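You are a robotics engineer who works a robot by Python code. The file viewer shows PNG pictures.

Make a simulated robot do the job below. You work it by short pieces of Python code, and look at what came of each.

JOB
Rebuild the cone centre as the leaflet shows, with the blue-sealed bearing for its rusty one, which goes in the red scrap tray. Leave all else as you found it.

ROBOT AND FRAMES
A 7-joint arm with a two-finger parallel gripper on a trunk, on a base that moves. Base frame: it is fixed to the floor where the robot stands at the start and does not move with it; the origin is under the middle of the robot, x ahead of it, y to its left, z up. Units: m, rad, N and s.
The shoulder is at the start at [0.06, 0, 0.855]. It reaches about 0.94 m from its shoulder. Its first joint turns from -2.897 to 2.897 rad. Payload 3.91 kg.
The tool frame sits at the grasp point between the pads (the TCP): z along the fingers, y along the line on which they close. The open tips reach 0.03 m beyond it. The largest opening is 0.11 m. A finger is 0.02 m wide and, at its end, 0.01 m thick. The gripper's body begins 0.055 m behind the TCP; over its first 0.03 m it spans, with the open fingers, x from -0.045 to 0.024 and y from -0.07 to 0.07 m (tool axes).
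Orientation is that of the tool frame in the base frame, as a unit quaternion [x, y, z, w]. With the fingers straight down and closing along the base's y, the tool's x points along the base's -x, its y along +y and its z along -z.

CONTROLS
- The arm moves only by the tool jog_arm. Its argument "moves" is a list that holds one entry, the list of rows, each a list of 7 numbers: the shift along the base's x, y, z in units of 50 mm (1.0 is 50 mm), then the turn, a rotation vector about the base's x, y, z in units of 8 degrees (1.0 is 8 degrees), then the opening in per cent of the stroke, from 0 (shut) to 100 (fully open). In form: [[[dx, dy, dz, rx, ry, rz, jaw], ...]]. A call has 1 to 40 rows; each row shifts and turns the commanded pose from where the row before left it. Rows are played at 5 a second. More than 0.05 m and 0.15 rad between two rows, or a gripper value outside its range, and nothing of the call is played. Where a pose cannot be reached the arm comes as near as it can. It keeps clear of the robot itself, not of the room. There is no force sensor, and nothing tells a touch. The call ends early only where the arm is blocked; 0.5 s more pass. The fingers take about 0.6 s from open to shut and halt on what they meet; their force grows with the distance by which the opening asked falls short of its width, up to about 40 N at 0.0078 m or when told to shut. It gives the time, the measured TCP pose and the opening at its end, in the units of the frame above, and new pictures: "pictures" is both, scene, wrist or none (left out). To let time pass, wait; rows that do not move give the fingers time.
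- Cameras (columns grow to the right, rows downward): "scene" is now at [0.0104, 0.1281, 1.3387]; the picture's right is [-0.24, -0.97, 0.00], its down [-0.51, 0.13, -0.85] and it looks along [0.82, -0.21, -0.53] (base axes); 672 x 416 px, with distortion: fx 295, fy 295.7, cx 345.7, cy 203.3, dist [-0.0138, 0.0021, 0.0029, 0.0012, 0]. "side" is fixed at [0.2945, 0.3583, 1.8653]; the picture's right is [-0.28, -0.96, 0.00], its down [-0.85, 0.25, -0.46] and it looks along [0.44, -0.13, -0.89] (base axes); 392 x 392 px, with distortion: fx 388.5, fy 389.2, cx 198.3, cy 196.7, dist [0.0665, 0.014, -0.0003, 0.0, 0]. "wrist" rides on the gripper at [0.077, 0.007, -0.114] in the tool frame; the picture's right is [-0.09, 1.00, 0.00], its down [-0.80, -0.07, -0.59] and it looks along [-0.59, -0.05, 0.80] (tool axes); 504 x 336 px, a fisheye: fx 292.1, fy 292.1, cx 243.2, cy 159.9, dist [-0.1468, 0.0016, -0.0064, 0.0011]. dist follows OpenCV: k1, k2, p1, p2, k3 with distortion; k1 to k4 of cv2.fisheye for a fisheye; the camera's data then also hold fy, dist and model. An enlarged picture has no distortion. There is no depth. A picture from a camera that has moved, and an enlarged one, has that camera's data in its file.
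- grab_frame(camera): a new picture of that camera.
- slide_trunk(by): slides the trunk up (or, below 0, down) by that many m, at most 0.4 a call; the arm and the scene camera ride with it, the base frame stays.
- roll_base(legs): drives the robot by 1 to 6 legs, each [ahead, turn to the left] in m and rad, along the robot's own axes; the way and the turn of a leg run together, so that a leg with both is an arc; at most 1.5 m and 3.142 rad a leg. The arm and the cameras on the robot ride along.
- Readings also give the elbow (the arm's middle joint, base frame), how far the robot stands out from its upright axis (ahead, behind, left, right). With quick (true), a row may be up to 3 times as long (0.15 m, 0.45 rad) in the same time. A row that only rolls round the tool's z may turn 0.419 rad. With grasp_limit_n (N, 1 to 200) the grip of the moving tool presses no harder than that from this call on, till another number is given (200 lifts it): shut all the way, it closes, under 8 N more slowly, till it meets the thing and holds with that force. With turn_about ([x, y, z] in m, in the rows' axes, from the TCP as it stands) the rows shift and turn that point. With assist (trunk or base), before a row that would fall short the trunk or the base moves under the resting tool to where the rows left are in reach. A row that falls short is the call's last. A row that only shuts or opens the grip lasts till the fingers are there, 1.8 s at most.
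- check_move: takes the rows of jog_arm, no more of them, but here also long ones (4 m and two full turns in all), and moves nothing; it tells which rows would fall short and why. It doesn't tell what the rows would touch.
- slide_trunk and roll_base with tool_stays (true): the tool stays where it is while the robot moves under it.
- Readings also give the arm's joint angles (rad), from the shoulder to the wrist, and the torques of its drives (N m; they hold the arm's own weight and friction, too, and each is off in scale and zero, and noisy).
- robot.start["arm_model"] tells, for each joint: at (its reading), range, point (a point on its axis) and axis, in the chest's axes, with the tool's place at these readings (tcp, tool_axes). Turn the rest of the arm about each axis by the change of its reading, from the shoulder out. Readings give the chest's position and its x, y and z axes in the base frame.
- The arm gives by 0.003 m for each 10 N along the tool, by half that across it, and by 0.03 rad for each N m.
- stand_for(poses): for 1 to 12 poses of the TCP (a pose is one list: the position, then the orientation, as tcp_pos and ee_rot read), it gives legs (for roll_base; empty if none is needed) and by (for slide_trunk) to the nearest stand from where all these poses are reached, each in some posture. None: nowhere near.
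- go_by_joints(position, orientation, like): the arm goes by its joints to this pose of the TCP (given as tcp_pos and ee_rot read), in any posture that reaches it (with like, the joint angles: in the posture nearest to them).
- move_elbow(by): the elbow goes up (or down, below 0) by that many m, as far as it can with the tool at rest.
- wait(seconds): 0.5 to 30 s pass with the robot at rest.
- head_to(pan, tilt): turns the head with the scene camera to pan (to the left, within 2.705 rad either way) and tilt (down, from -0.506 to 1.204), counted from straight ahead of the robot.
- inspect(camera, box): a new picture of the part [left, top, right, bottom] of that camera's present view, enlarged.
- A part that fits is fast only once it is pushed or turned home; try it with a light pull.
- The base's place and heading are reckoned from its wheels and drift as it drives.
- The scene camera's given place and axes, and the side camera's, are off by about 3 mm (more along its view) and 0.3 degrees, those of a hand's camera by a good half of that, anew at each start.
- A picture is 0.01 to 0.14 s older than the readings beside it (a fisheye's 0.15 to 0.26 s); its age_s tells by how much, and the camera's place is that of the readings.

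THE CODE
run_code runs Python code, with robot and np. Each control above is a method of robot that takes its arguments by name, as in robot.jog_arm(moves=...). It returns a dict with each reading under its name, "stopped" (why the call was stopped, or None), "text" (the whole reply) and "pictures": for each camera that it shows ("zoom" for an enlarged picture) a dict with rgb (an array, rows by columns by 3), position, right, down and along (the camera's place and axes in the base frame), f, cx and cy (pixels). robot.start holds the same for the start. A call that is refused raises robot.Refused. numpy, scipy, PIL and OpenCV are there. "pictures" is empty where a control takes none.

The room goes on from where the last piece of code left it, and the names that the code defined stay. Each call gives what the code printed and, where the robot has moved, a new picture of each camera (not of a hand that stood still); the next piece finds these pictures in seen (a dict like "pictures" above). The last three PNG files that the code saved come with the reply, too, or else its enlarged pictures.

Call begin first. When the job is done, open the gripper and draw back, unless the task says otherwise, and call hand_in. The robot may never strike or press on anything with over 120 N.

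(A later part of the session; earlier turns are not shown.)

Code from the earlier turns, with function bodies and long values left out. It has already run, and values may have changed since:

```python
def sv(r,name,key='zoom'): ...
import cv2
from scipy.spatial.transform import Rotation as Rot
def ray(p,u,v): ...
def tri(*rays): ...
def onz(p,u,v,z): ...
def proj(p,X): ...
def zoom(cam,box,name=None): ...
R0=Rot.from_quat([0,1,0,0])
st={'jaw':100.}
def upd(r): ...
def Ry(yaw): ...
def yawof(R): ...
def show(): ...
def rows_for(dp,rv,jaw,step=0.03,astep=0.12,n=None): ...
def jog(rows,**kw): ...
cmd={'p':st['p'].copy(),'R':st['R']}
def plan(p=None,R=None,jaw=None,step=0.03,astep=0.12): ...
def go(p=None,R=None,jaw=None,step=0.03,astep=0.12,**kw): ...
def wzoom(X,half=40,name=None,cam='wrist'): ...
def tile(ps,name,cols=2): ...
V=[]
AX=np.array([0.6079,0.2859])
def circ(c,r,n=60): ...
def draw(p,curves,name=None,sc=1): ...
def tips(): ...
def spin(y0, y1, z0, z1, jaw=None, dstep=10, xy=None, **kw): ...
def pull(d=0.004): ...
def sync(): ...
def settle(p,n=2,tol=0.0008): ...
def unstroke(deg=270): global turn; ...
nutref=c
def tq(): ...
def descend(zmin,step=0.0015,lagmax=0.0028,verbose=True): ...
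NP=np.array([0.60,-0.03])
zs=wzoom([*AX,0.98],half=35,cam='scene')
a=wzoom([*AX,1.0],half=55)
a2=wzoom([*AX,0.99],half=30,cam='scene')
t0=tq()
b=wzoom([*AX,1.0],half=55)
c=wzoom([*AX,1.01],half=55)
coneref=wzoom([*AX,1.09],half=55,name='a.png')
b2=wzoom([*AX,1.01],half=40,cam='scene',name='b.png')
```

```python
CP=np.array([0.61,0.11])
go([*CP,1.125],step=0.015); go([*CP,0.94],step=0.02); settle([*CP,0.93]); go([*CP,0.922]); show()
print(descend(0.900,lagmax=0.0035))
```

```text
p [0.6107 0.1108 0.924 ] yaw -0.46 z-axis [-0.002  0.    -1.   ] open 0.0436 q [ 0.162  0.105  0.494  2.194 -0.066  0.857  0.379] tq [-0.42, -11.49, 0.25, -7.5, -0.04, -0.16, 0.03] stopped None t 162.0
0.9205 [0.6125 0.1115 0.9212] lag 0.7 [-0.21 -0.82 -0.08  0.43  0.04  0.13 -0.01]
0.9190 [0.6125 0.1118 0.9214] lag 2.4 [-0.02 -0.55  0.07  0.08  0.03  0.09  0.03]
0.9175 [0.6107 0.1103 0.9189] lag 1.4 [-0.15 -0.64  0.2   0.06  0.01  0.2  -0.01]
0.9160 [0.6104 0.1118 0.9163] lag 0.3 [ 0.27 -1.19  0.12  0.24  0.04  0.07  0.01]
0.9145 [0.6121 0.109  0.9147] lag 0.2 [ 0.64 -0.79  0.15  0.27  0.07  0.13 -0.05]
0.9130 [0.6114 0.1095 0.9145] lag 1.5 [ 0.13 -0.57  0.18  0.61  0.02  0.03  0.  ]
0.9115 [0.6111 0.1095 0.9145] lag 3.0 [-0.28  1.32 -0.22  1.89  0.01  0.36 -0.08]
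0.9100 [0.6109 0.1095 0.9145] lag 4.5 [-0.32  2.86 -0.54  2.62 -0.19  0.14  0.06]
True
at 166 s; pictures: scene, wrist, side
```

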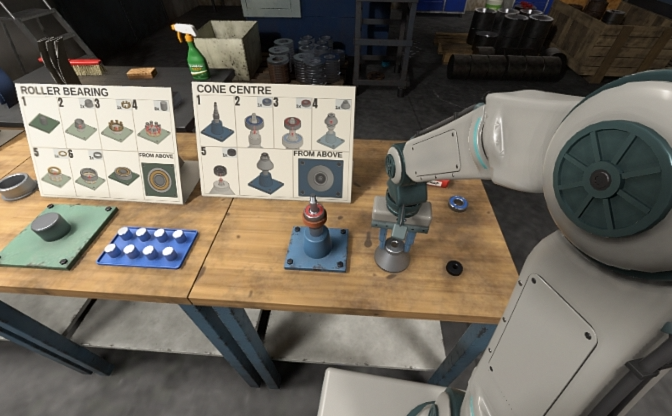

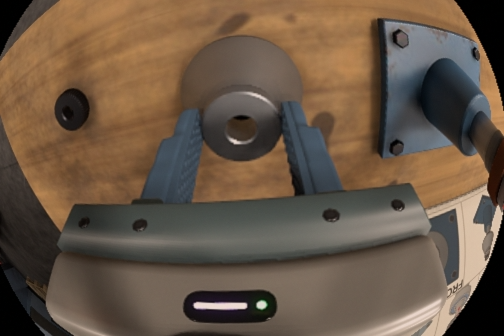

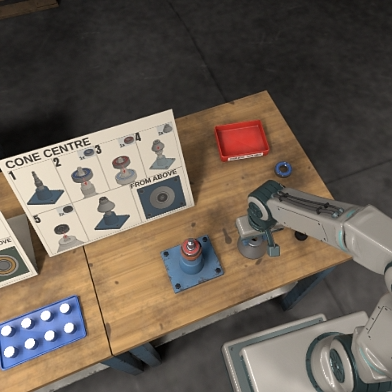

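```python
conegrip=st['p'].copy()
go([*CP,0.911]); go(jaw=65); show(); conerel=st['p'].copy()
a=wzoom([*CP,0.89],half=55)
go([*CP,0.96],step=0.015); go([*CP,1.08]); 
zs=wzoom([*AX,0.98],half=30,cam='scene')
go([*AX,1.08],jaw=70); settle([*AX,1.07]); show()
b=wzoom([*AX,0.99],half=40); tile([a,b],'a.png')
draw(zs,[circ([*AX,1.0217],.005),circ([*AX,0.985],.021),circ([*AX,0.97],.026),circ([*AX,0.955],.026)],'b.png',2)
```

```text
p [0.6112 0.1097 0.9112] yaw -0.23 z-axis [ 0.002 -0.    -1.   ] open 0.0717 q [ 0.157  0.129  0.489  2.21  -0.082  0.819  0.391] tq [-0.64, -10.39, 0.4, -5.02, -0.02, 0.04, 0.06] stopped None t 167.2
p [0.609  0.2845 1.0699] yaw -0.23 z-axis [ 0.     0.002 -1.   ] open 0.0768 q [-0.04   0.204  0.759  1.663 -0.143  1.332  0.829] tq [-0.43, -10.65, 1.26, -6.41, 0.04, -0.01, -0.08] stopped None t 172.7
at 173 s; pictures: scene, wrist, side, a.png, b.png
```

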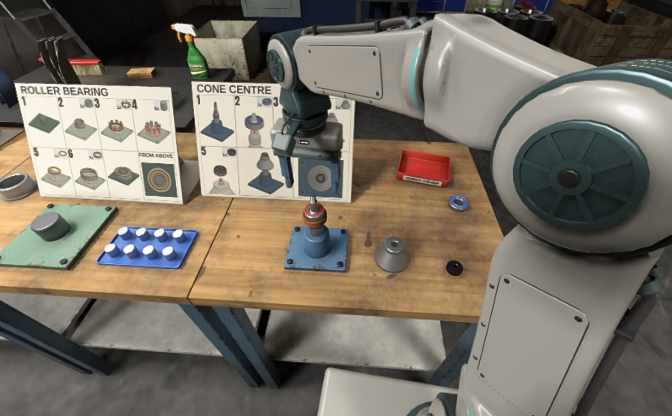

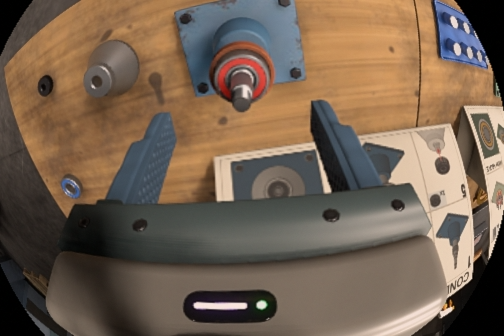

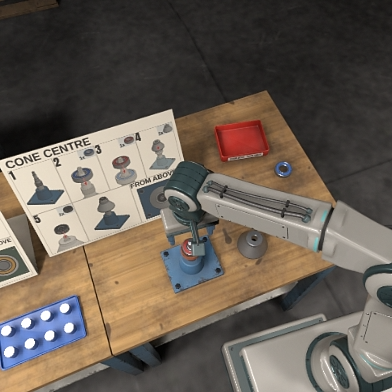

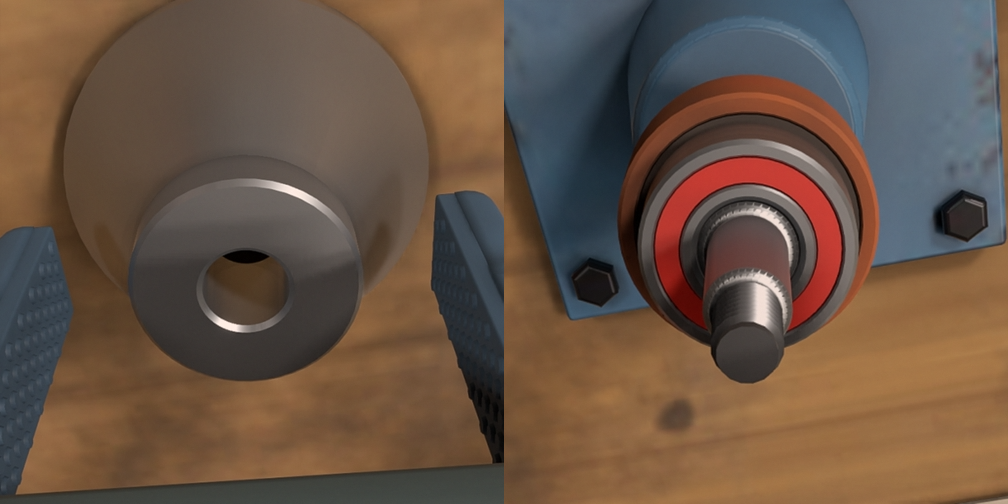

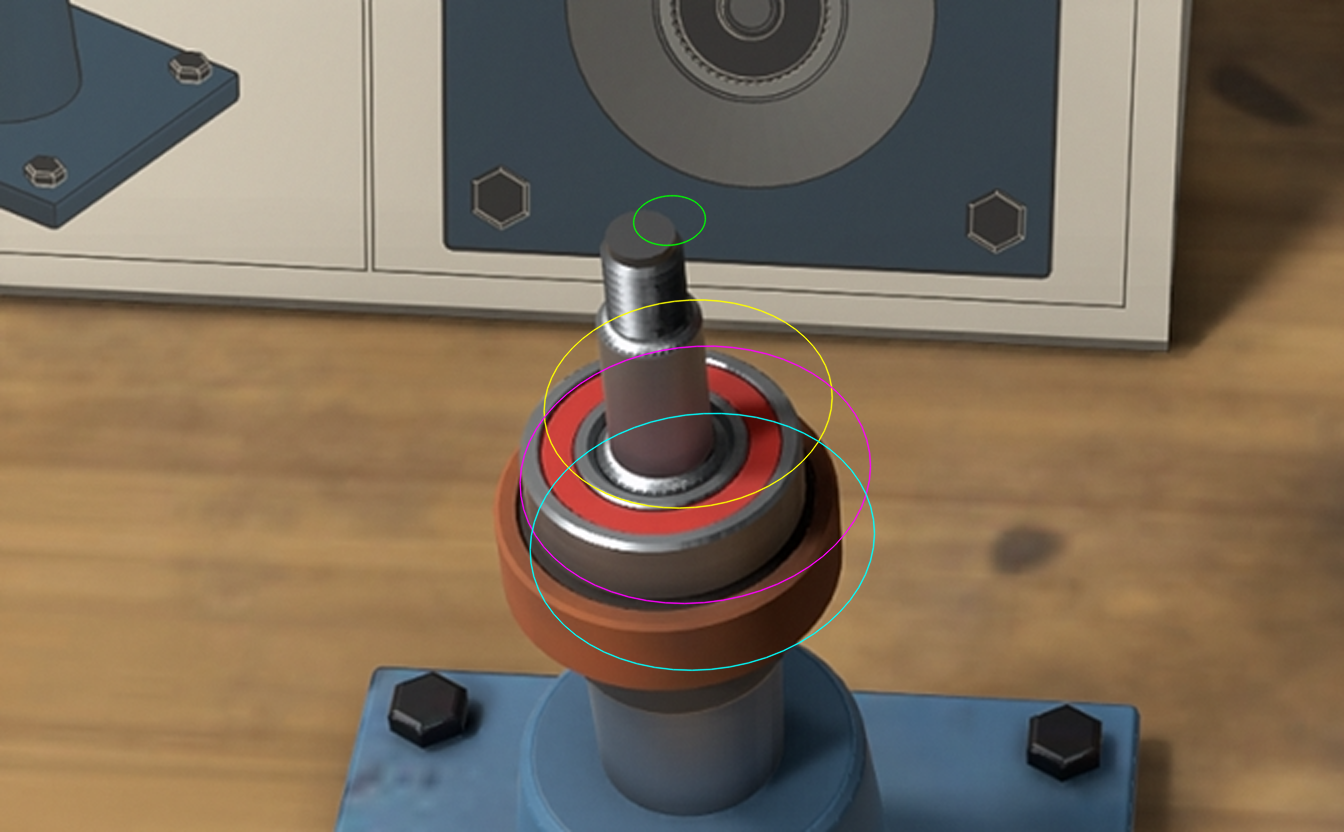

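```python
go([*AX,1.01],step=0.015,jaw=60); settle([*AX,1.003]); go([*AX,0.998]); show()
a=wzoom([*AX,0.975],half=55); a2=wzoom([*AX,0.98],half=30,cam='scene')
go(jaw=0); show(); redgrip0=st['p'].copy(); t0=tq()
b=wzoom([*AX,0.975],half=55); redseat=b
for z in (1.001,1.004,1.008,1.013):
    go([*AX,z],step=0.003); print(z,st['p'],st['o'],tq()-t0)
    if abs(st['p'][2]-z)>0.006: break
c=wzoom([*AX,0.99],half=55); b2=wzoom([*AX,0.98],half=30,cam='scene')
tile([a,b,c],'a.png',3); tile([a2,b2],'b.png')
```

```text
p [0.6078 0.285  0.9984] yaw -0.23 z-axis [ 0.  0. -1.] open 0.0656 q [-0.068  0.257  0.735  1.817 -0.188  1.14   0.873] tq [-0.43, -11.59, 1.5, -5.69, -0.02, -0.1, 0.01] stopped None t 175.6
p [0.6081 0.2848 0.9982] yaw -0.23 z-axis [-0.002  0.    -1.   ] open 0.0407 q [-0.07   0.257  0.735  1.817 -0.188  1.14   0.873] tq [-0.4, -11.98, 1.73, -5.89, -0.02, -0.05, -0.03] stopped None t 176.7
1.001 [0.6086 0.2849 1.    ] 0.0407 [ 0.34 -0.57 -0.38 -0.77 -0.11 -0.3  -0.01]
1.004 [0.6084 0.2851 1.0024] 0.0407 [ 1.44 -0.57 -1.1  -0.98 -0.4  -0.31  0.01]
1.008 [0.6088 0.2844 1.0079] 0.0407 [ 1.13  0.07 -0.91 -0.55 -0.2  -0.11 -0.06]
1.013 [0.6082 0.2854 1.0151] 0.0407 [ 0.43  0.66 -0.08 -0.49  0.02  0.05  0.  ]
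at 179 s; pictures: scene, wrist, side, a.png, b.png
```

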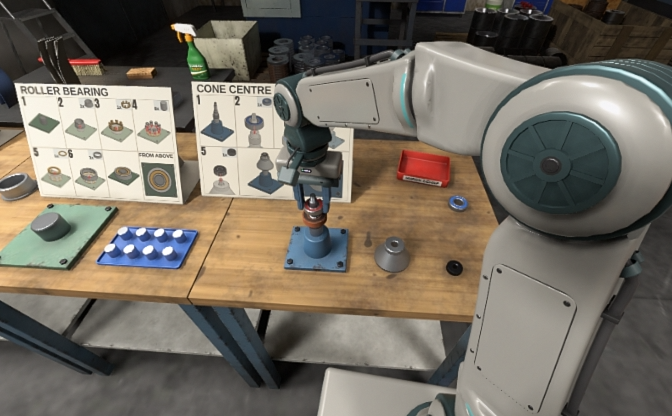

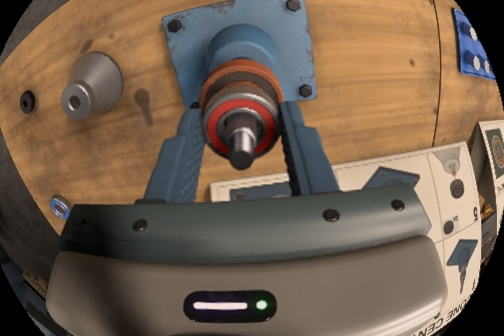

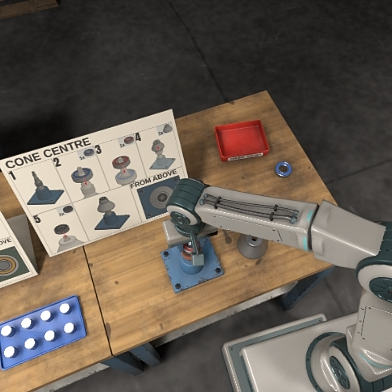

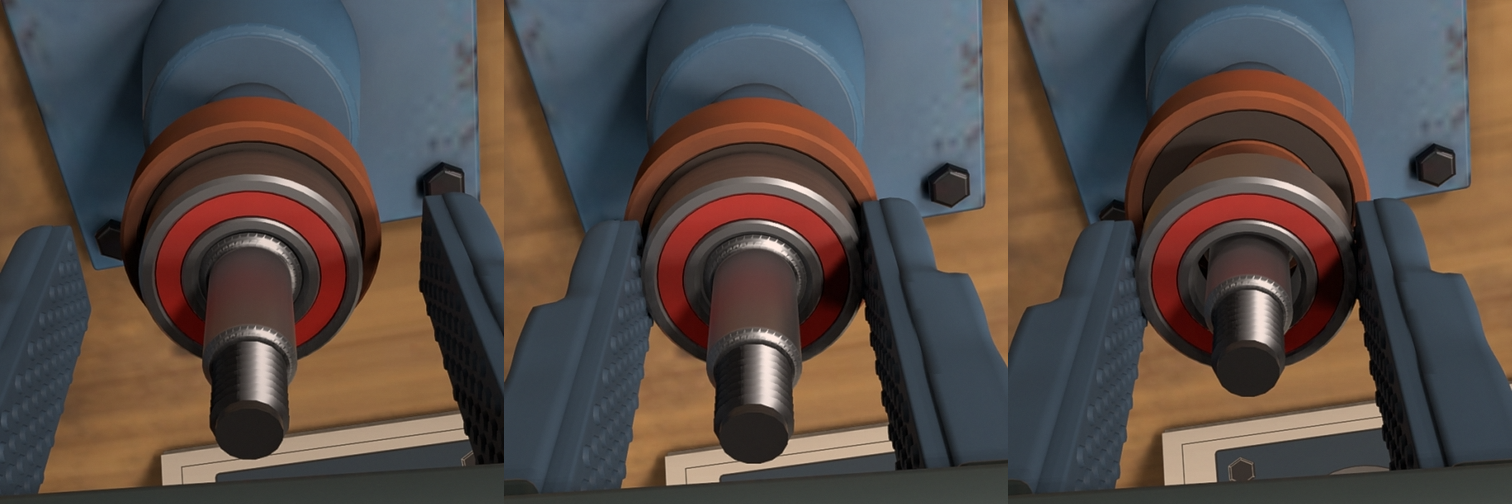

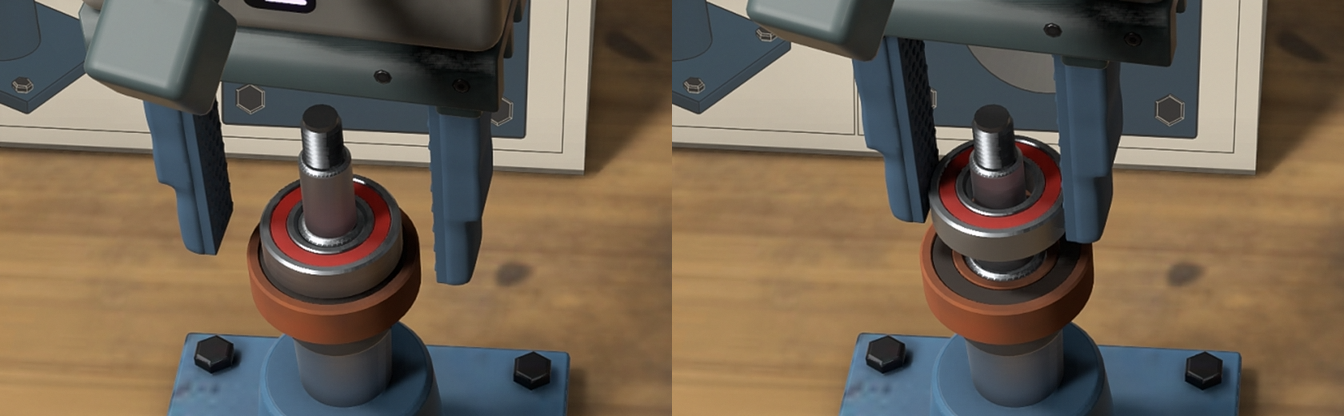

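```python
go([*AX,1.04],step=0.005); show(); go([*AX,1.085],step=0.008); show()
redref=wzoom([*AX,1.05],half=55)
RP=np.array([0.72,0.03])
go([*RP,1.085]); go([*RP,0.90]); settle([*RP,0.89]); go([*RP,0.881]); show()
print(descend(0.864))
b=wzoom([*RP,0.85],half=55); tile([redref,b],'a.png')
```

```text
p [0.6082 0.2865 1.0406] yaw -0.23 z-axis [ 0.002 -0.002 -1.   ] open 0.0407 q [-0.065  0.22   0.737  1.728 -0.155  1.253  0.843] tq [-0.04, -12.19, 1.58, -6.31, 0.02, 0.01, -0.04] stopped None t 180.9
p [0.6097 0.2862 1.0866] yaw -0.23 z-axis [ 0.002 -0.002 -1.   ] open 0.0407 q [-0.065  0.199  0.735  1.62  -0.136  1.377  0.824] tq [-0.39, -11.06, 1.11, -6.17, -0.02, -0.04, -0.03] stopped None t 182.6
p [0.7209 0.0303 0.8838] yaw -0.23 z-axis [-0.    -0.002 -1.   ] open 0.0407 q [ 0.305  0.4    0.452  1.941 -0.229  0.852  0.272] tq [-0.54, -15.25, 1.56, -4.97, -0.09, -0.1, 0.06] stopped None t 188.9
0.8795 [0.7208 0.0315 0.8821] lag 2.6 [ 0.19  0.29  0.14 -0.07  0.05  0.06 -0.08]
0.8780 [0.7211 0.033  0.8801] lag 2.1 [ 0.7   0.38 -0.24 -0.23  0.06  0.01 -0.05]
0.8765 [0.7214 0.0309 0.8778] lag 1.3 [ 0.03 -0.27 -0.18 -0.25  0.    0.01 -0.02]
0.8750 [0.7209 0.0309 0.8758] lag 0.8 [-0.23 -0.16  0.2  -0.14  0.08  0.07 -0.01]
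0.8735 [0.7215 0.0302 0.8754] lag 1.9 [-0.06  0.32  0.15 -0.06  0.05 -0.02 -0.05]
0.8720 [0.7213 0.0307 0.8753] lag 3.3 [ 0.36 -0.09  0.6  -0.17  0.12 -0.06 -0.12]
True
at 192 s; pictures: scene, wrist, side, a.png
```

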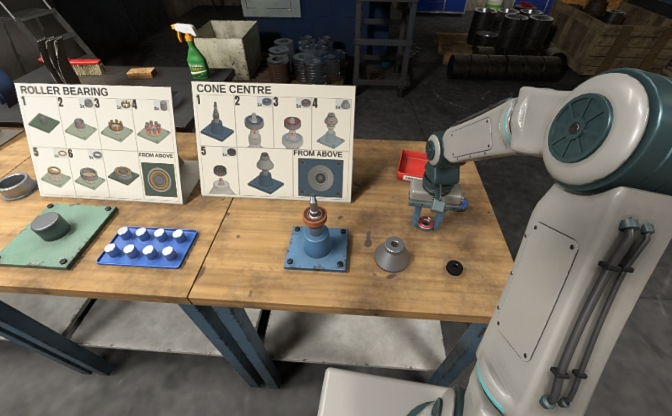

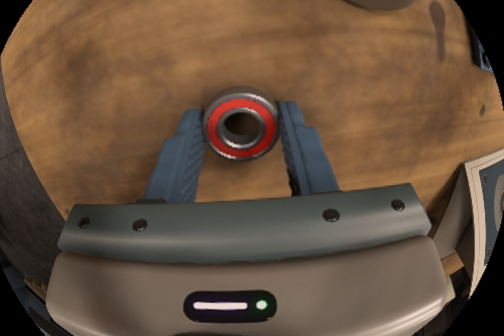

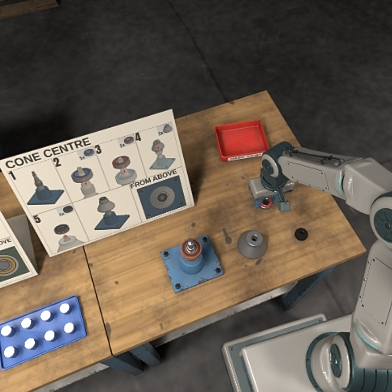

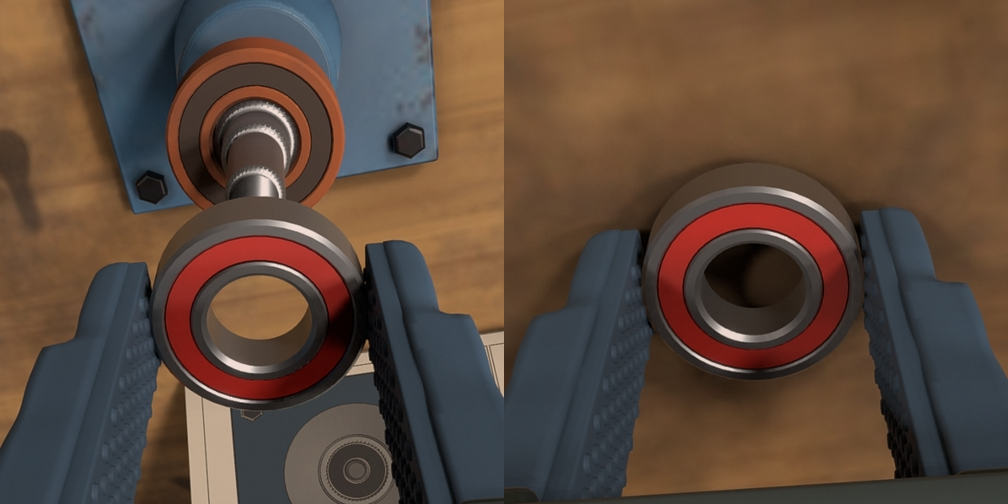

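```python
def descend(zmin,step=0.0015,thr=2.6,t0=None,verbose=True):
    xy=cmd['p'][:2].copy()
    if t0 is None: t0=tq()
    while cmd['p'][2]-step>=zmin-1e-6:
        go([*xy,cmd['p'][2]-step]); lag=st['p'][2]-cmd['p'][2]; d=tq()-t0
        if verbose: print('%.4f'%cmd['p'][2],st['p'],'lag %.1f'%(lag*1e3),d)
        if d[1]+d[3]>thr or lag>0.007: return True
    return False
print(descend(0.864)); show()
```

```text
0.8705 [0.7222 0.0299 0.8722] lag 1.7 [-0.35 -0.37 -0.45 -0.06 -0.06  0.06  0.08]
0.8690 [0.7218 0.0296 0.8709] lag 1.9 [ 0.01 -0.2  -0.24  0.26 -0.09  0.05  0.09]
0.8675 [0.7222 0.0307 0.8703] lag 2.8 [ 0.48 -0.33  0.01  0.28 -0.02  0.16  0.07]
0.8660 [0.7222 0.0307 0.8703] lag 4.3 [-0.55  1.96 -0.83  0.55 -0.06  0.1   0.09]
0.8645 [0.7222 0.0307 0.8703] lag 5.8 [-0.82  3.7  -1.24  1.42 -0.03 -0.1   0.14]
True
p [0.7222 0.0307 0.8703] yaw -0.23 z-axis [ 0.002 -0.002 -1.   ] open 0.0407 q [ 0.321  0.428  0.469  1.95  -0.26   0.824  0.297] tq [-1.0, -11.64, 0.92, -3.72, 0.0, -0.26, 0.08] stopped None t 194.2
at 194 s; pictures: scene, wrist, side
```

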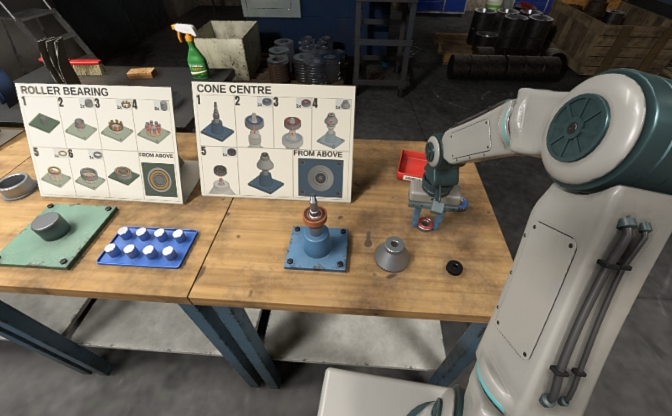

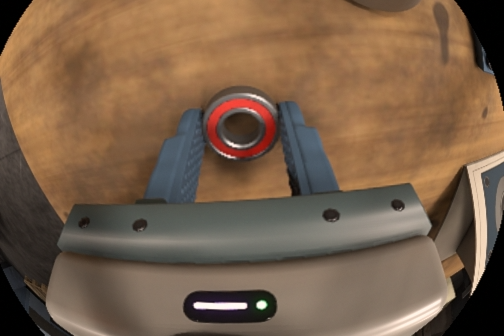

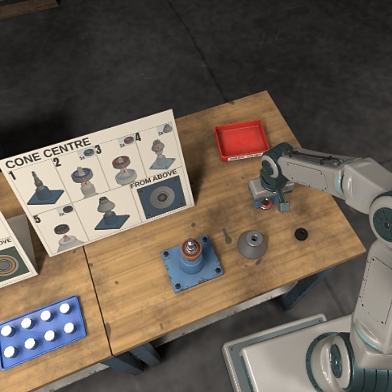

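```python
go([*RP,0.868]); show(); redgrip=st['p'].copy()
go(jaw=60); show(); a=wzoom([*RP,0.85],half=55)
go([*RP,0.92],step=0.015); go([*RP,1.08]); go([*AX,1.08],jaw=70); settle([*AX,1.07])
go([*AX,0.995],step=0.015); settle([*AX,0.988]); go([*AX,0.983]); show()
b=wzoom([*AX,0.965],half=60); a2=wzoom([*AX,0.97],half=30,cam='scene',name='b.png')
tile([a,b],'a.png')
```

```text
p [0.7222 0.0307 0.8703] yaw -0.23 z-axis [-0.    -0.002 -1.   ] open 0.0407 q [ 0.321  0.426  0.469  1.951 -0.258  0.824  0.297] tq [-0.07, -15.52, 2.15, -4.89, 0.11, -0.04, -0.03] stopped None t 194.6
p [0.7223 0.0309 0.8702] yaw -0.23 z-axis [-0.    -0.002 -1.   ] open 0.0658 q [ 0.321  0.426  0.469  1.95  -0.26   0.824  0.297] tq [-0.23, -14.91, 1.99, -5.21, -0.01, -0.03, 0.06] stopped None t 195.2
p [0.6076 0.2857 0.9826] yaw -0.23 z-axis [ 0.002 -0.002 -1.   ] open 0.077 q [-0.08   0.271  0.726  1.845 -0.201  1.103  0.885] tq [-0.68, -12.2, 1.47, -5.77, 0.02, -0.01, 0.02] stopped None t 204.7
at 205 s; pictures: scene, wrist, side, b.png, a.png
```

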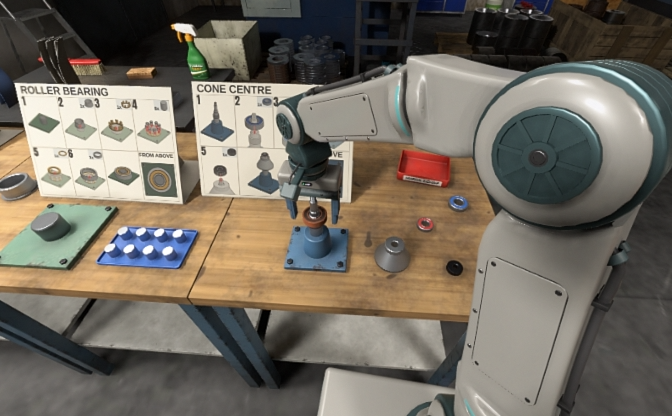

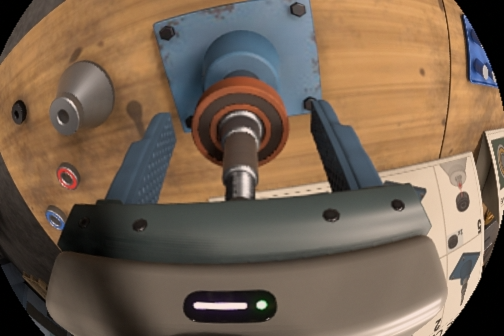

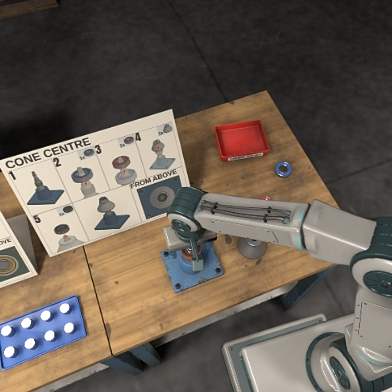

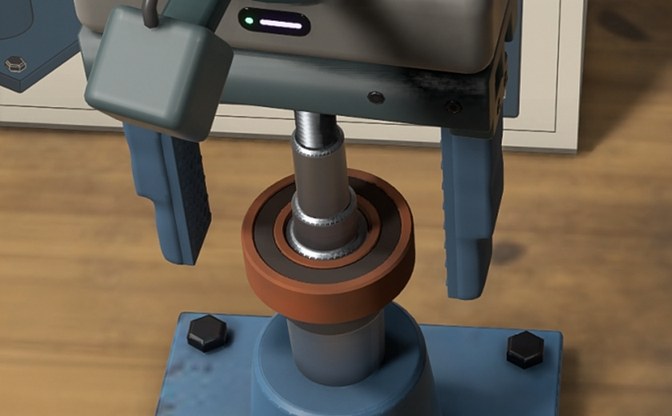

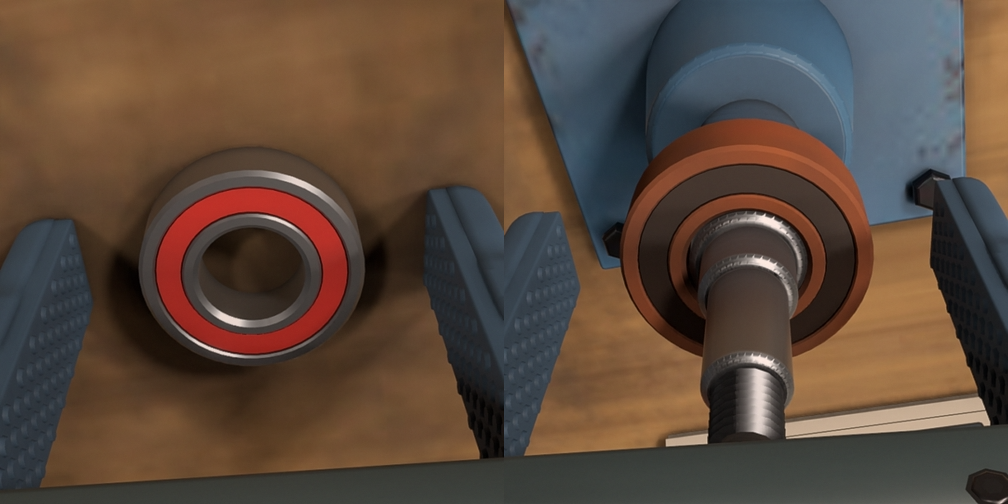

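```python
rustseat_scene=a2
go(jaw=0); show(); rustgrip0=st['p'].copy(); t0=tq()
rustseat=wzoom([*AX,0.965],half=60)
for z in (0.986,0.989,0.993,0.998,1.004):
    go([*AX,z],step=0.003); print(z,st['p'],st['o'],tq()-t0)
    if abs(st['p'][2]-z)>0.006: break
c=wzoom([*AX,0.98],half=60); b2=wzoom([*AX,0.97],half=30,cam='scene',name='b.png')
tile([rustseat,c],'a.png')
```

```text
p [0.6076 0.2856 0.9825] yaw -0.23 z-axis [ 0.002 -0.002 -1.   ] open 0.051 q [-0.082  0.271  0.724  1.843 -0.201  1.103  0.887] tq [-0.41, -12.27, 2.1, -5.68, 0.06, -0.12, 0.02] stopped None t 205.7
0.986 [0.6069 0.2856 0.9855] 0.051 [-0.3  -0.99  0.12  0.07  0.11  0.38  0.01]
0.989 [0.6071 0.2852 0.9869] 0.051 [-0.18 -0.85  0.65 -0.02  0.28  0.52 -0.07]
0.993 [0.6065 0.2857 0.9926] 0.051 [-0.26  0.41  0.07 -0.25  0.07  0.14 -0.03]
0.998 [0.607  0.2854 0.9966] 0.051 [ 0.54  0.07 -0.45 -0.55  0.03  0.11 -0.01]
1.004 [0.6078 0.2855 1.0036] 0.051 [ 0.11  0.54 -0.69 -0.65 -0.05  0.17 -0.05]
at 209 s; pictures: scene, wrist, side, b.png, a.png
```

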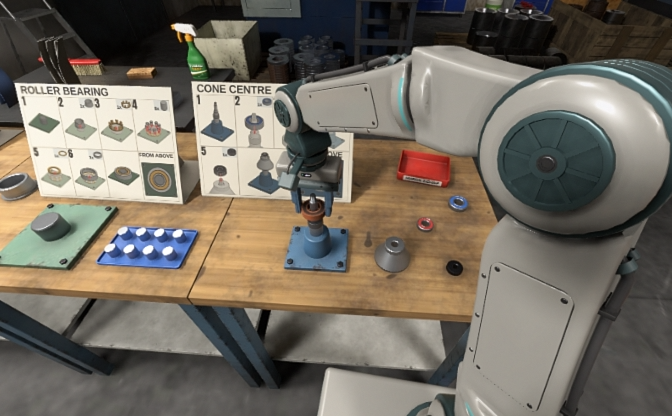

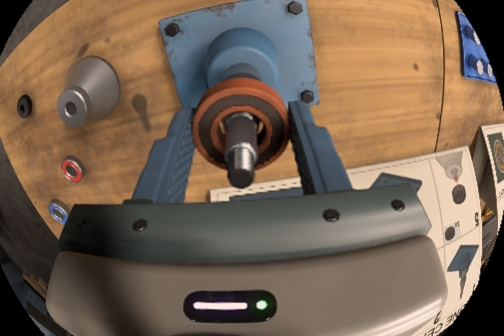

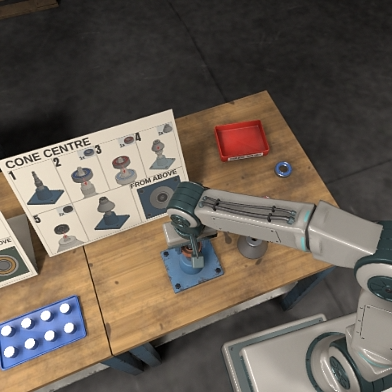

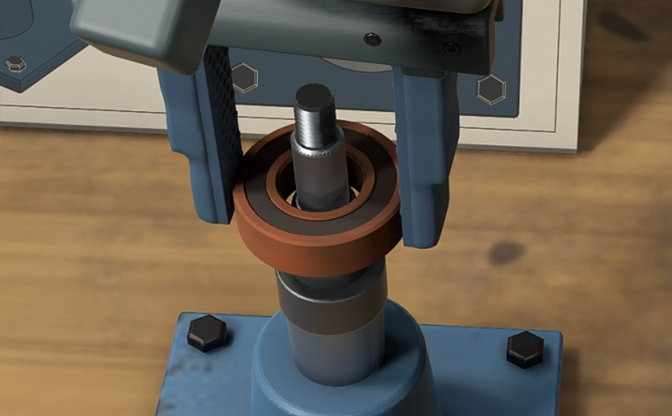

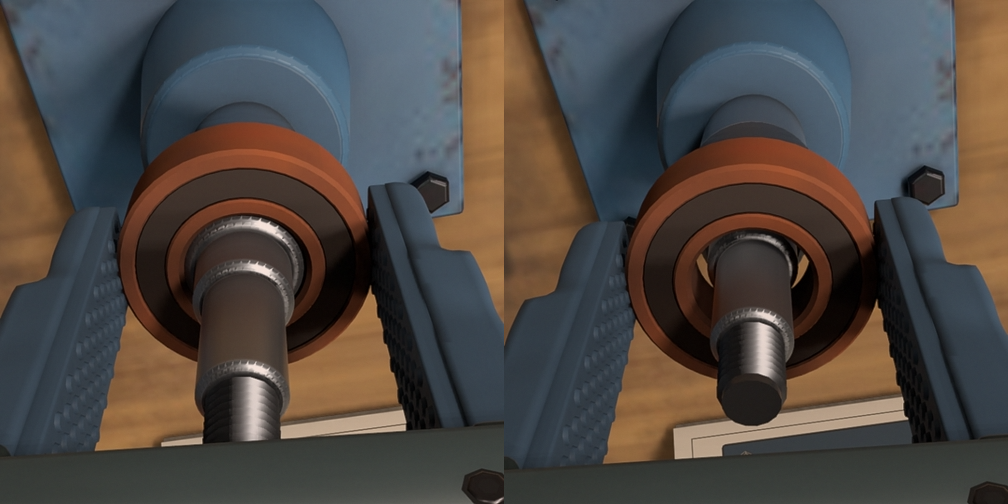

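```python
go([*AX,1.04],step=0.005); go([*AX,1.085],step=0.008); show()
rustref=wzoom([*AX,1.05],half=60)
TP=np.array([0.935,0.031])
go([0.75,0.05,1.06])
r1=rows_for(np.array([*TP,0.96])-cmd['p'],np.zeros(3),0); r2=rows_for(np.array([0,0,-0.09]),np.zeros(3),0)
print(robot.check_move(moves=[r1+r2])['text'])
zs=wzoom([*AX,0.97],half=30,cam='scene',name='b.png')
```

```text
p [0.608  0.2858 1.0837] yaw -0.23 z-axis [ 0.002 -0.002 -1.   ] open 0.051 q [-0.07   0.19   0.73   1.634 -0.129  1.368  0.822] tq [-0.09, -11.39, 1.51, -6.73, 0.07, 0.01, -0.05] stopped None t 212.8
every row is in reach
at 215 s; pictures: scene, wrist, side, b.png
```

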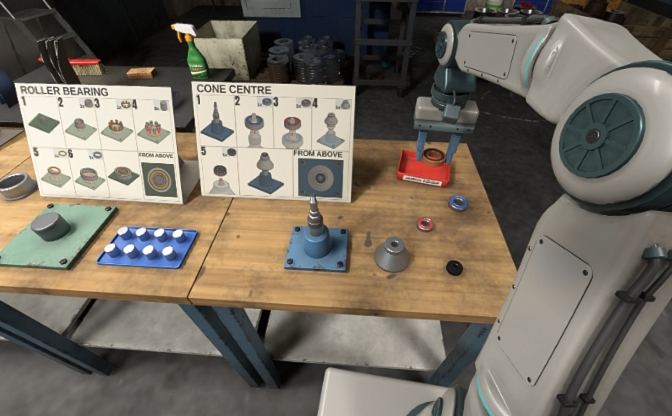

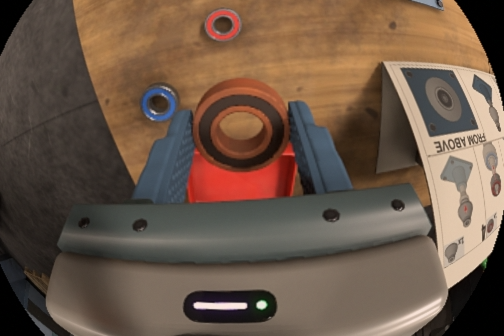

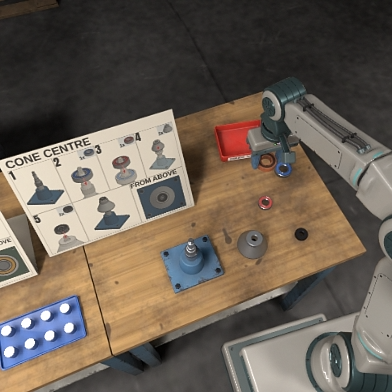

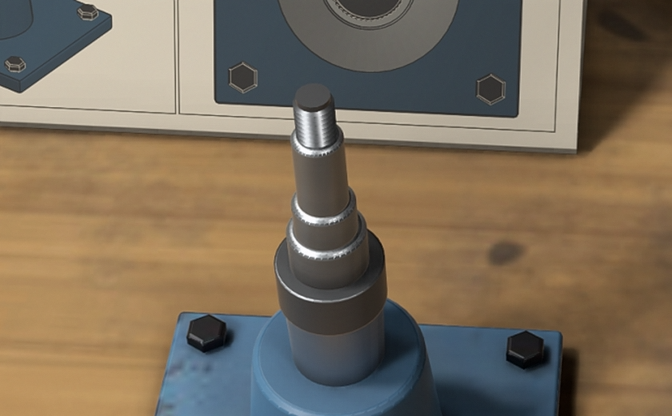

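```python
go([*TP,0.96]); go([*TP,0.925]); show()
a=wzoom([*TP,0.86],half=110,name='a.png')
```

```text
p [0.9328 0.0299 0.9241] yaw -0.23 z-axis [-0.    -0.002 -1.   ] open 0.051 q [ 0.138  0.916  0.428  0.897 -0.344  1.388  0.204] tq [-0.26, -25.33, 3.27, -6.49, 0.09, 0.03, 0.03] stopped None t 218.1
at 218 s; pictures: scene, wrist, side, a.png
```

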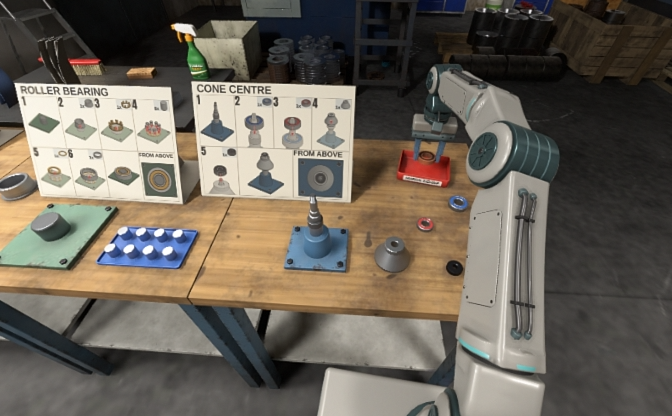

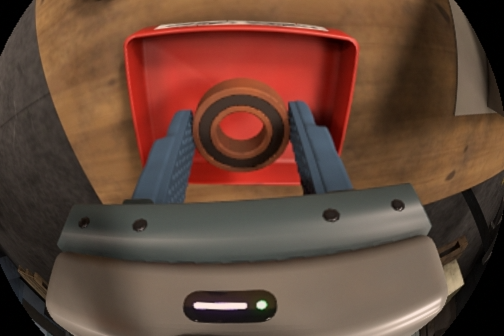

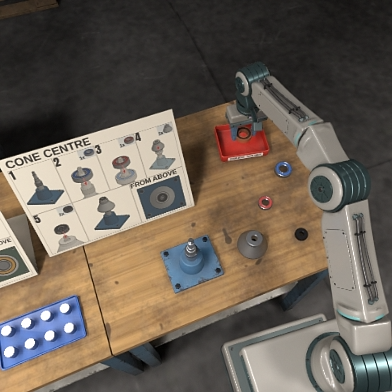

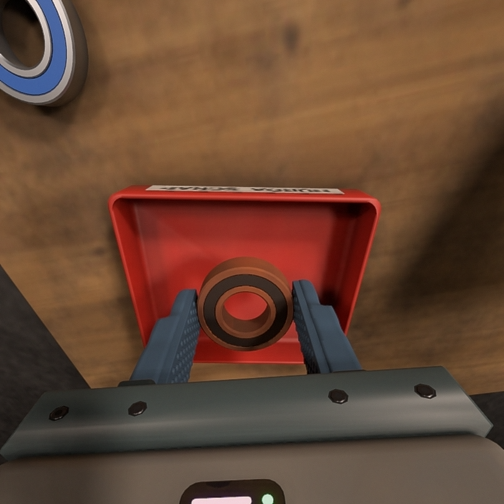

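```python
p=seen['wrist']; print([onz(p,u,v,0.87) for u,v in [(128,40),(357,42),(345,182),(150,182)]])
TP=np.array([0.941,0.031])
go([*TP,0.895],step=0.01); go([*TP,0.884],step=0.005); show()
print(descend(0.866,thr=3.0)); show()
```

```text
[array([ 0.8794, -0.0389,  0.87  ]), array([0.8943, 0.1059, 0.87  ]), array([1.0104, 0.1062, 0.87  ]), array([ 0.996 , -0.0519,  0.87  ])]
p [0.9405 0.0304 0.884 ] yaw -0.23 z-axis [-0.    -0.002 -1.   ] open 0.051 q [ 0.152  0.97   0.454  0.922 -0.384  1.319  0.223] tq [-0.19, -26.17, 2.96, -6.24, 0.04, -0.06, 0.05] stopped None t 220.5
0.8825 [0.9396 0.0305 0.8809] lag -1.6 [ 0.07  0.4   0.09  0.42 -0.05 -0.01 -0.03]
0.8810 [0.9401 0.029  0.88  ] lag -1.0 [-0.37  0.47 -0.3   0.32 -0.06 -0.03 -0.03]
0.8795 [0.9381 0.0295 0.8793] lag -0.2 [ 0.3   0.56 -0.2  -0.03 -0.04 -0.01 -0.03]
0.8780 [0.9407 0.0291 0.8778] lag -0.2 [-0.36 -0.25  0.4   0.25 -0.02 -0.01 -0.03]
0.8765 [0.9393 0.0301 0.8764] lag -0.1 [ 0.49  0.03  0.23  0.15 -0.02  0.01 -0.04]
0.8750 [0.9388 0.0317 0.8741] lag -0.9 [-0.81  1.55 -0.05  0.6   0.03 -0.04  0.  ]
0.8735 [0.9388 0.0318 0.8741] lag 0.6 [ 0.71  4.02 -1.4   1.23 -0.25  0.03 -0.14]
True
p [0.9388 0.0318 0.8741] yaw -0.23 z-axis [ 0.002 -0.002 -1.   ] open 0.051 q [ 0.15   0.977  0.45   0.934 -0.384  1.3    0.229] tq [0.52, -22.15, 1.56, -5.01, -0.21, -0.03, -0.09] stopped None t 223.9
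at 224 s; pictures: scene, wrist, side
```

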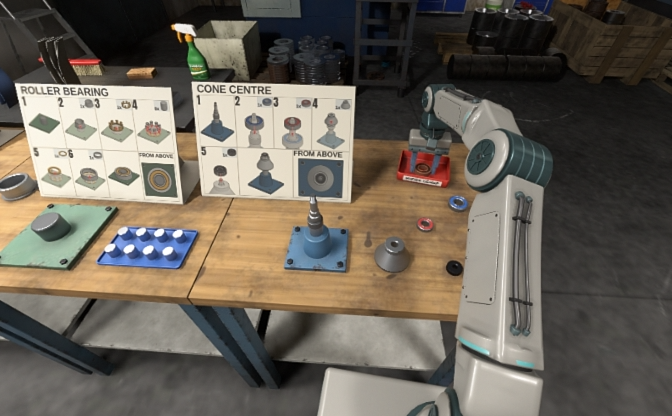

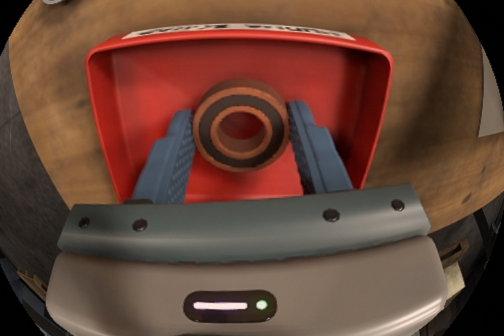

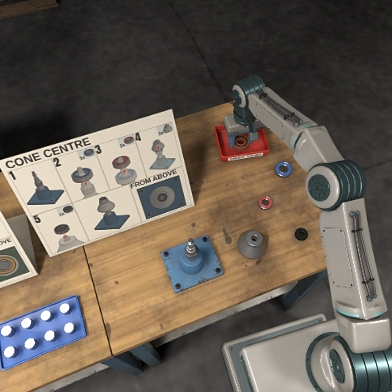

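```python
go([*TP,0.875]); go(jaw=65); go([*TP,0.94],step=0.015)
BP=np.array([0.81,-0.059])
go([*BP,0.94],jaw=75); settle([*BP,0.91]); upd(robot.wait(seconds=0.5)); show()
from scipy.optimize import minimize
from scipy.ndimage import map_coordinates, gaussian_filter
def rect(p,c,half=0.035,res=0.0001):
    # picture of the level plane through c (x to the right, y up)
    n=int(2*half/res); g=(np.arange(n)-n/2+.5)*res
    X,Y=np.meshgrid(c[0]+g,c[1]-g); P=np.stack([X.ravel(),Y.ravel(),np.full(X.size,c[2])],1)
    uv=proj(p,P).astype(np.float32).reshape(n,n,2)
    return cv2.remap(p['rgb'],uv[...,0],uv[...,1],cv2.INTER_LINEAR)
def fitring(p,c,r0,r1,arc=None,search=0.004):
    # centre for which the ring r0..r1 on the level plane is most rotation-symmetric
    im=gaussian_filter(p['rgb'].astype(float),(0.8,0.8,0))
    a=np.radians(np.arange(0,360,3) if arc is None else np.arange(arc[0],arc[1],3)); rr=np.arange(r0,r1,0.0002)
    U=np.stack([np.outer(rr,np.cos(a)),np.outer(rr,np.sin(a)),np.zeros((len(rr),len(a)))],-1).reshape(-1,3)
    def prof(d):
        uv=proj(p,U+np.array([c[0]+d[0]*1e-3,c[1]+d[1]*1e-3,c[2]]))
        return np.stack([map_coordinates(im[...,k],[uv[:,1],uv[:,0]],order=1,mode='nearest') for k in range(3)],-1).reshape(len(rr),len(a),3)
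    def cost(d): return -np.sum(np.diff(prof(d).mean(1),axis=0)**2)
    s=search*1e3; G=[(x,y) for x in np.arange(-s,s+.01,.5) for y in np.arange(-s,s+.01,.5)]
    d=min(G,key=cost); d=minimize(cost,d,method='Nelder-Mead',options={'xatol':.01,'initial_simplex':[d,(d[0]+.3,d[1]),(d[0],d[1]+.3)]}).x
    return np.array([c[0]+d[0]*1e-3,c[1]+d[1]*1e-3,c[2]])
def intool(p,X): return p['R'].inv().apply(X-p['tcp'])
a=wzoom([*BP,0.855],half=55)
cb=fitring(a,[*BP,0.855],0.013,0.025); print(cb)
cr=fitring(rustref,rustref['tcp']+[0,0,-0.016],0.013,0.025); print('rust in tool',intool(rustref,cr))
cr2=fitring(redref,redref['tcp']+[0,0,-0.019],0.010,0.020); print('red in tool',intool(redref,cr2))
tile([draw(a,[circ(cb,.026),circ(cb,.0125)]),draw(rustref,[circ(cr,.026),circ(cr,.0125)]),draw(redref,[circ(cr2,.021),circ(cr2,.01)])],'a.png',3)
```

```text
p [ 0.8124 -0.0575  0.9104] yaw -0.23 z-axis [-0.    -0.002 -1.   ] open 0.0823 q [ 0.449  0.588  0.489  1.564 -0.304  1.066  0.124] tq [-0.18, -19.36, 2.62, -5.69, 0.04, -0.03, 0.03] stopped None t 229.7
[ 0.8112 -0.0628  0.855 ]
rust in tool [ 0.0011 -0.0004  0.016 ]
red in tool [-0.0007  0.0004  0.019 ]
at 230 s; pictures: scene, wrist, side, a.png
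```

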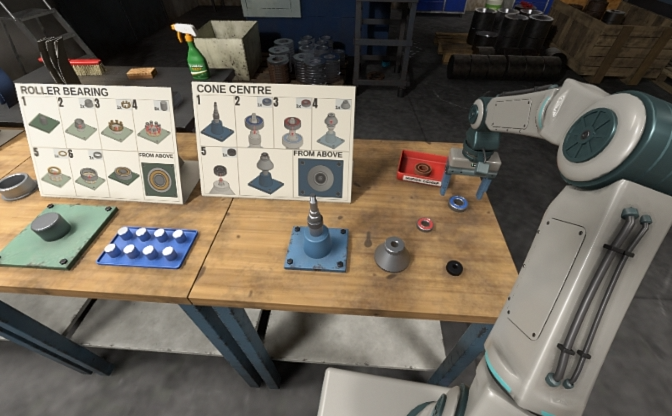

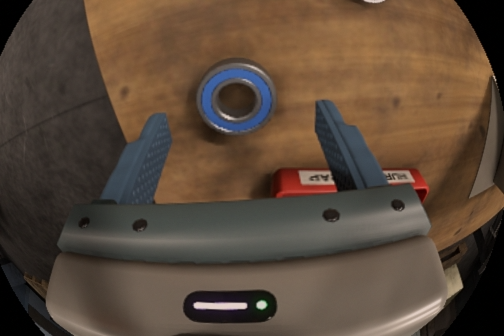

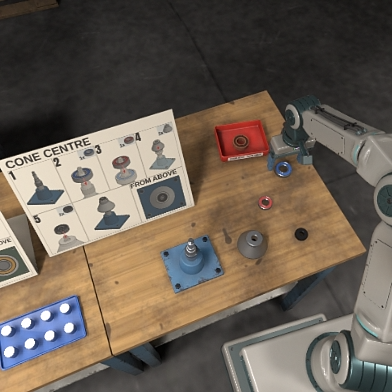

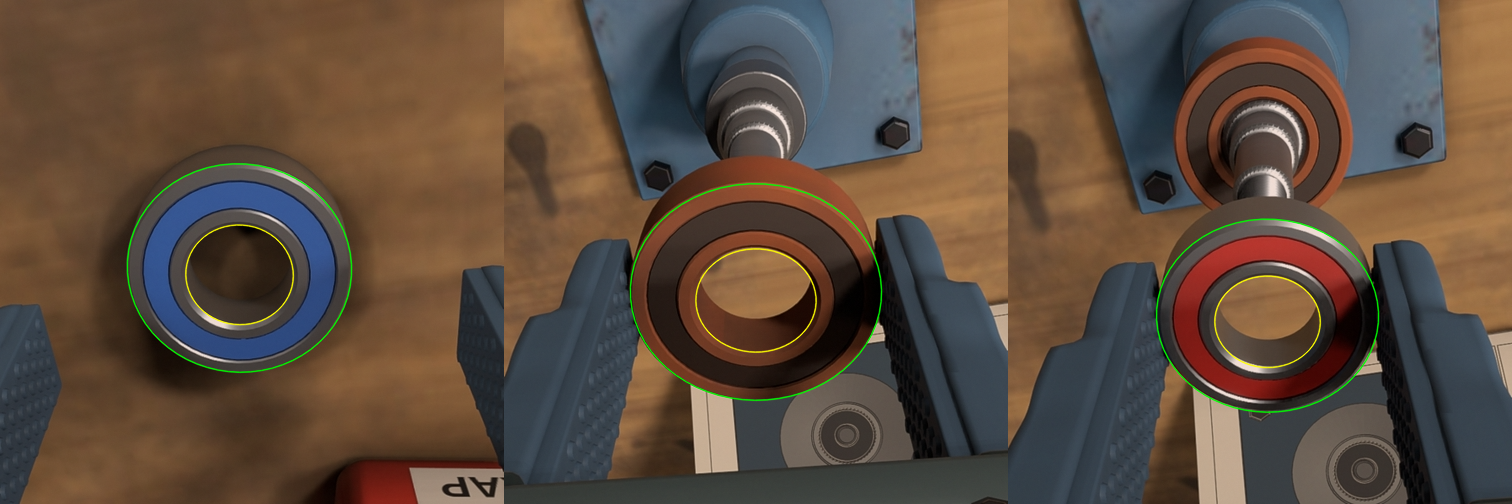

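```python
def camR(p): return np.stack([p['right'],p['down'],p['along']],1)
Ts=[];Rs=[]
for v in V+[rustref,redref,nutref,coneref,rustseat,redseat,a]:
    Ts.append(v['R'].inv().apply(v['position']-v['tcp'])); Rs.append((v['R'].inv()*Rot.from_matrix(camR(v))))
    print(Ts[-1],Rs[-1].as_rotvec())
BP=np.array([0.8112,-0.0622])
go([*BP,0.885],step=0.01); settle([*BP,0.880]); go([*BP,0.8725]); upd(robot.wait(seconds=0.5)); show()
a=wzoom([*BP,0.855],half=60)
cb=fitring(a,[*BP,0.855],0.013,0.025); print(cb,intool(a,cb))
```

```text
[ 0.0771  0.0063 -0.1132] [-0.4815 -0.5252  1.5932]
[ 0.076   0.0071 -0.1146] [-0.481  -0.527   1.5978]
[ 0.0763  0.0061 -0.1127] [-0.4829 -0.5262  1.596 ]
[ 0.0763  0.006  -0.1133] [-0.4826 -0.5258  1.5967]
[ 0.0796  0.0075 -0.1142] [-0.4804 -0.5247  1.5991]
[ 0.0759  0.0082 -0.1123] [-0.4794 -0.5237  1.5995]
[ 0.0775  0.0075 -0.1138] [-0.4822 -0.5293  1.5961]
[ 0.079   0.0073 -0.1127] [-0.4803 -0.5249  1.5924]
[ 0.0778  0.0067 -0.1152] [-0.4795 -0.5238  1.5989]
[ 0.0765  0.0083 -0.113 ] [-0.4808 -0.529   1.597 ]
[ 0.0788  0.0058 -0.1135] [-0.4827 -0.5249  1.5983]
p [ 0.8104 -0.0625  0.8723] yaw -0.23 z-axis [-0.    -0.002 -1.   ] open 0.0823 q [ 0.44   0.634  0.464  1.602 -0.325  0.984  0.133] tq [-0.41, -19.81, 2.82, -5.56, 0.02, -0.03, -0.03] stopped None t 232.8
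[ 0.8128 -0.0624  0.855 ] [-0.0024  0.0001  0.0173]
at 233 s; pictures: scene, wrist, side, 371_zoom.png
```

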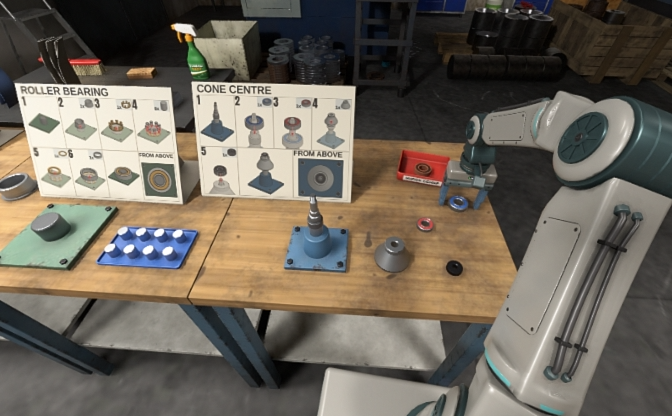

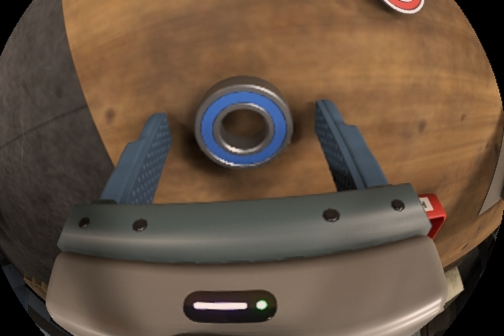

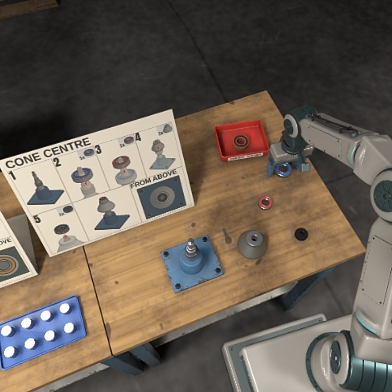

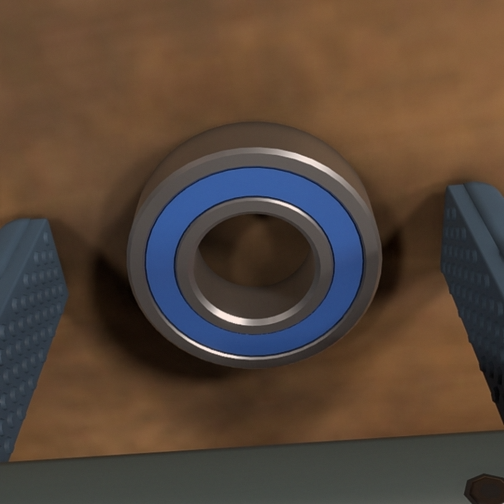

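```python
Tc=np.mean(Ts,0); Rc=Rot.concatenate(Rs).mean(); print(Tc)
def hand(p):
    q=dict(p); M=(R0*Rc).as_matrix()
    q['position']=R0.apply(Tc); q['right'],q['down'],q['along']=M[:,0],M[:,1],M[:,2]; return q
def hfit(p,z,r0,r1,arc=None,c=(0,0),search=0.004): return fitring(hand(p),[c[0],c[1],z],r0,r1,arc,search)
print('rust held',hfit(rustref,-0.0165,0.013,0.025)*1e3,'rust seated',hfit(rustseat,-0.0165,0.0145,0.025,arc=(40,320))*1e3)
print('red held',hfit(redref,-0.020,0.010,0.020)*1e3,'red seated',hfit(redseat,-0.020,0.012,0.020,arc=(40,320))*1e3)
print('blue',hfit(a,-0.0173,0.013,0.025)*1e3)
```

```text
[ 0.0773  0.007  -0.1135]
rust held [  1.3368  -0.8385 -16.5   ] rust seated [  1.3793  -0.8089 -16.5   ]
red held [  1.0284  -0.9489 -20.    ] red seated [  1.0448  -0.9262 -20.    ]
blue [  0.1077   0.4274 -17.3   ]
at 233 s; pictures: none, as the robot has not moved
```

```python
go(cmd['p']+[-0.0012,0.0012,-0.0005]); go(jaw=0); show(); zb=st['p'][2]
go([*BP,0.91],step=0.01); go([*BP,1.08]); upd(robot.wait(seconds=0.5)); show()
blueref=wzoom(st['p']-[0,0,0.018],half=60)
hb=hfit(blueref,-0.0167,0.013,0.025); print('blue held',hb*1e3)
tile([draw(hand(blueref),[circ(hb,.026),circ(hb-[0,0,.015],.026),circ(hb,.0125)]),draw(hand(rustref),[circ([.00134,-.00084,-.0165],.026),circ([.00134,-.00084,-.0315],.026)])],'a.png')
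```

```text
p [ 0.8109 -0.0626  0.8706] yaw -0.23 z-axis [ 0.002 -0.002 -1.   ] open 0.0513 q [ 0.44   0.632  0.464  1.606 -0.325  0.983  0.134] tq [-0.52, -19.57, 2.77, -5.36, -0.02, -0.16, -0.03] stopped None t 234.3
p [ 0.8093 -0.0639  1.0782] yaw -0.23 z-axis [-0.    -0.002 -1.   ] open 0.0513 q [ 0.452  0.48   0.527  1.236 -0.237  1.485  0.051] tq [-0.05, -18.46, 2.49, -5.97, 0.01, -0.14, -0.02] stopped None t 237.5
blue held [  0.8681  -0.8311 -16.7   ]
at 238 s; pictures: scene, wrist, side, a.png
```

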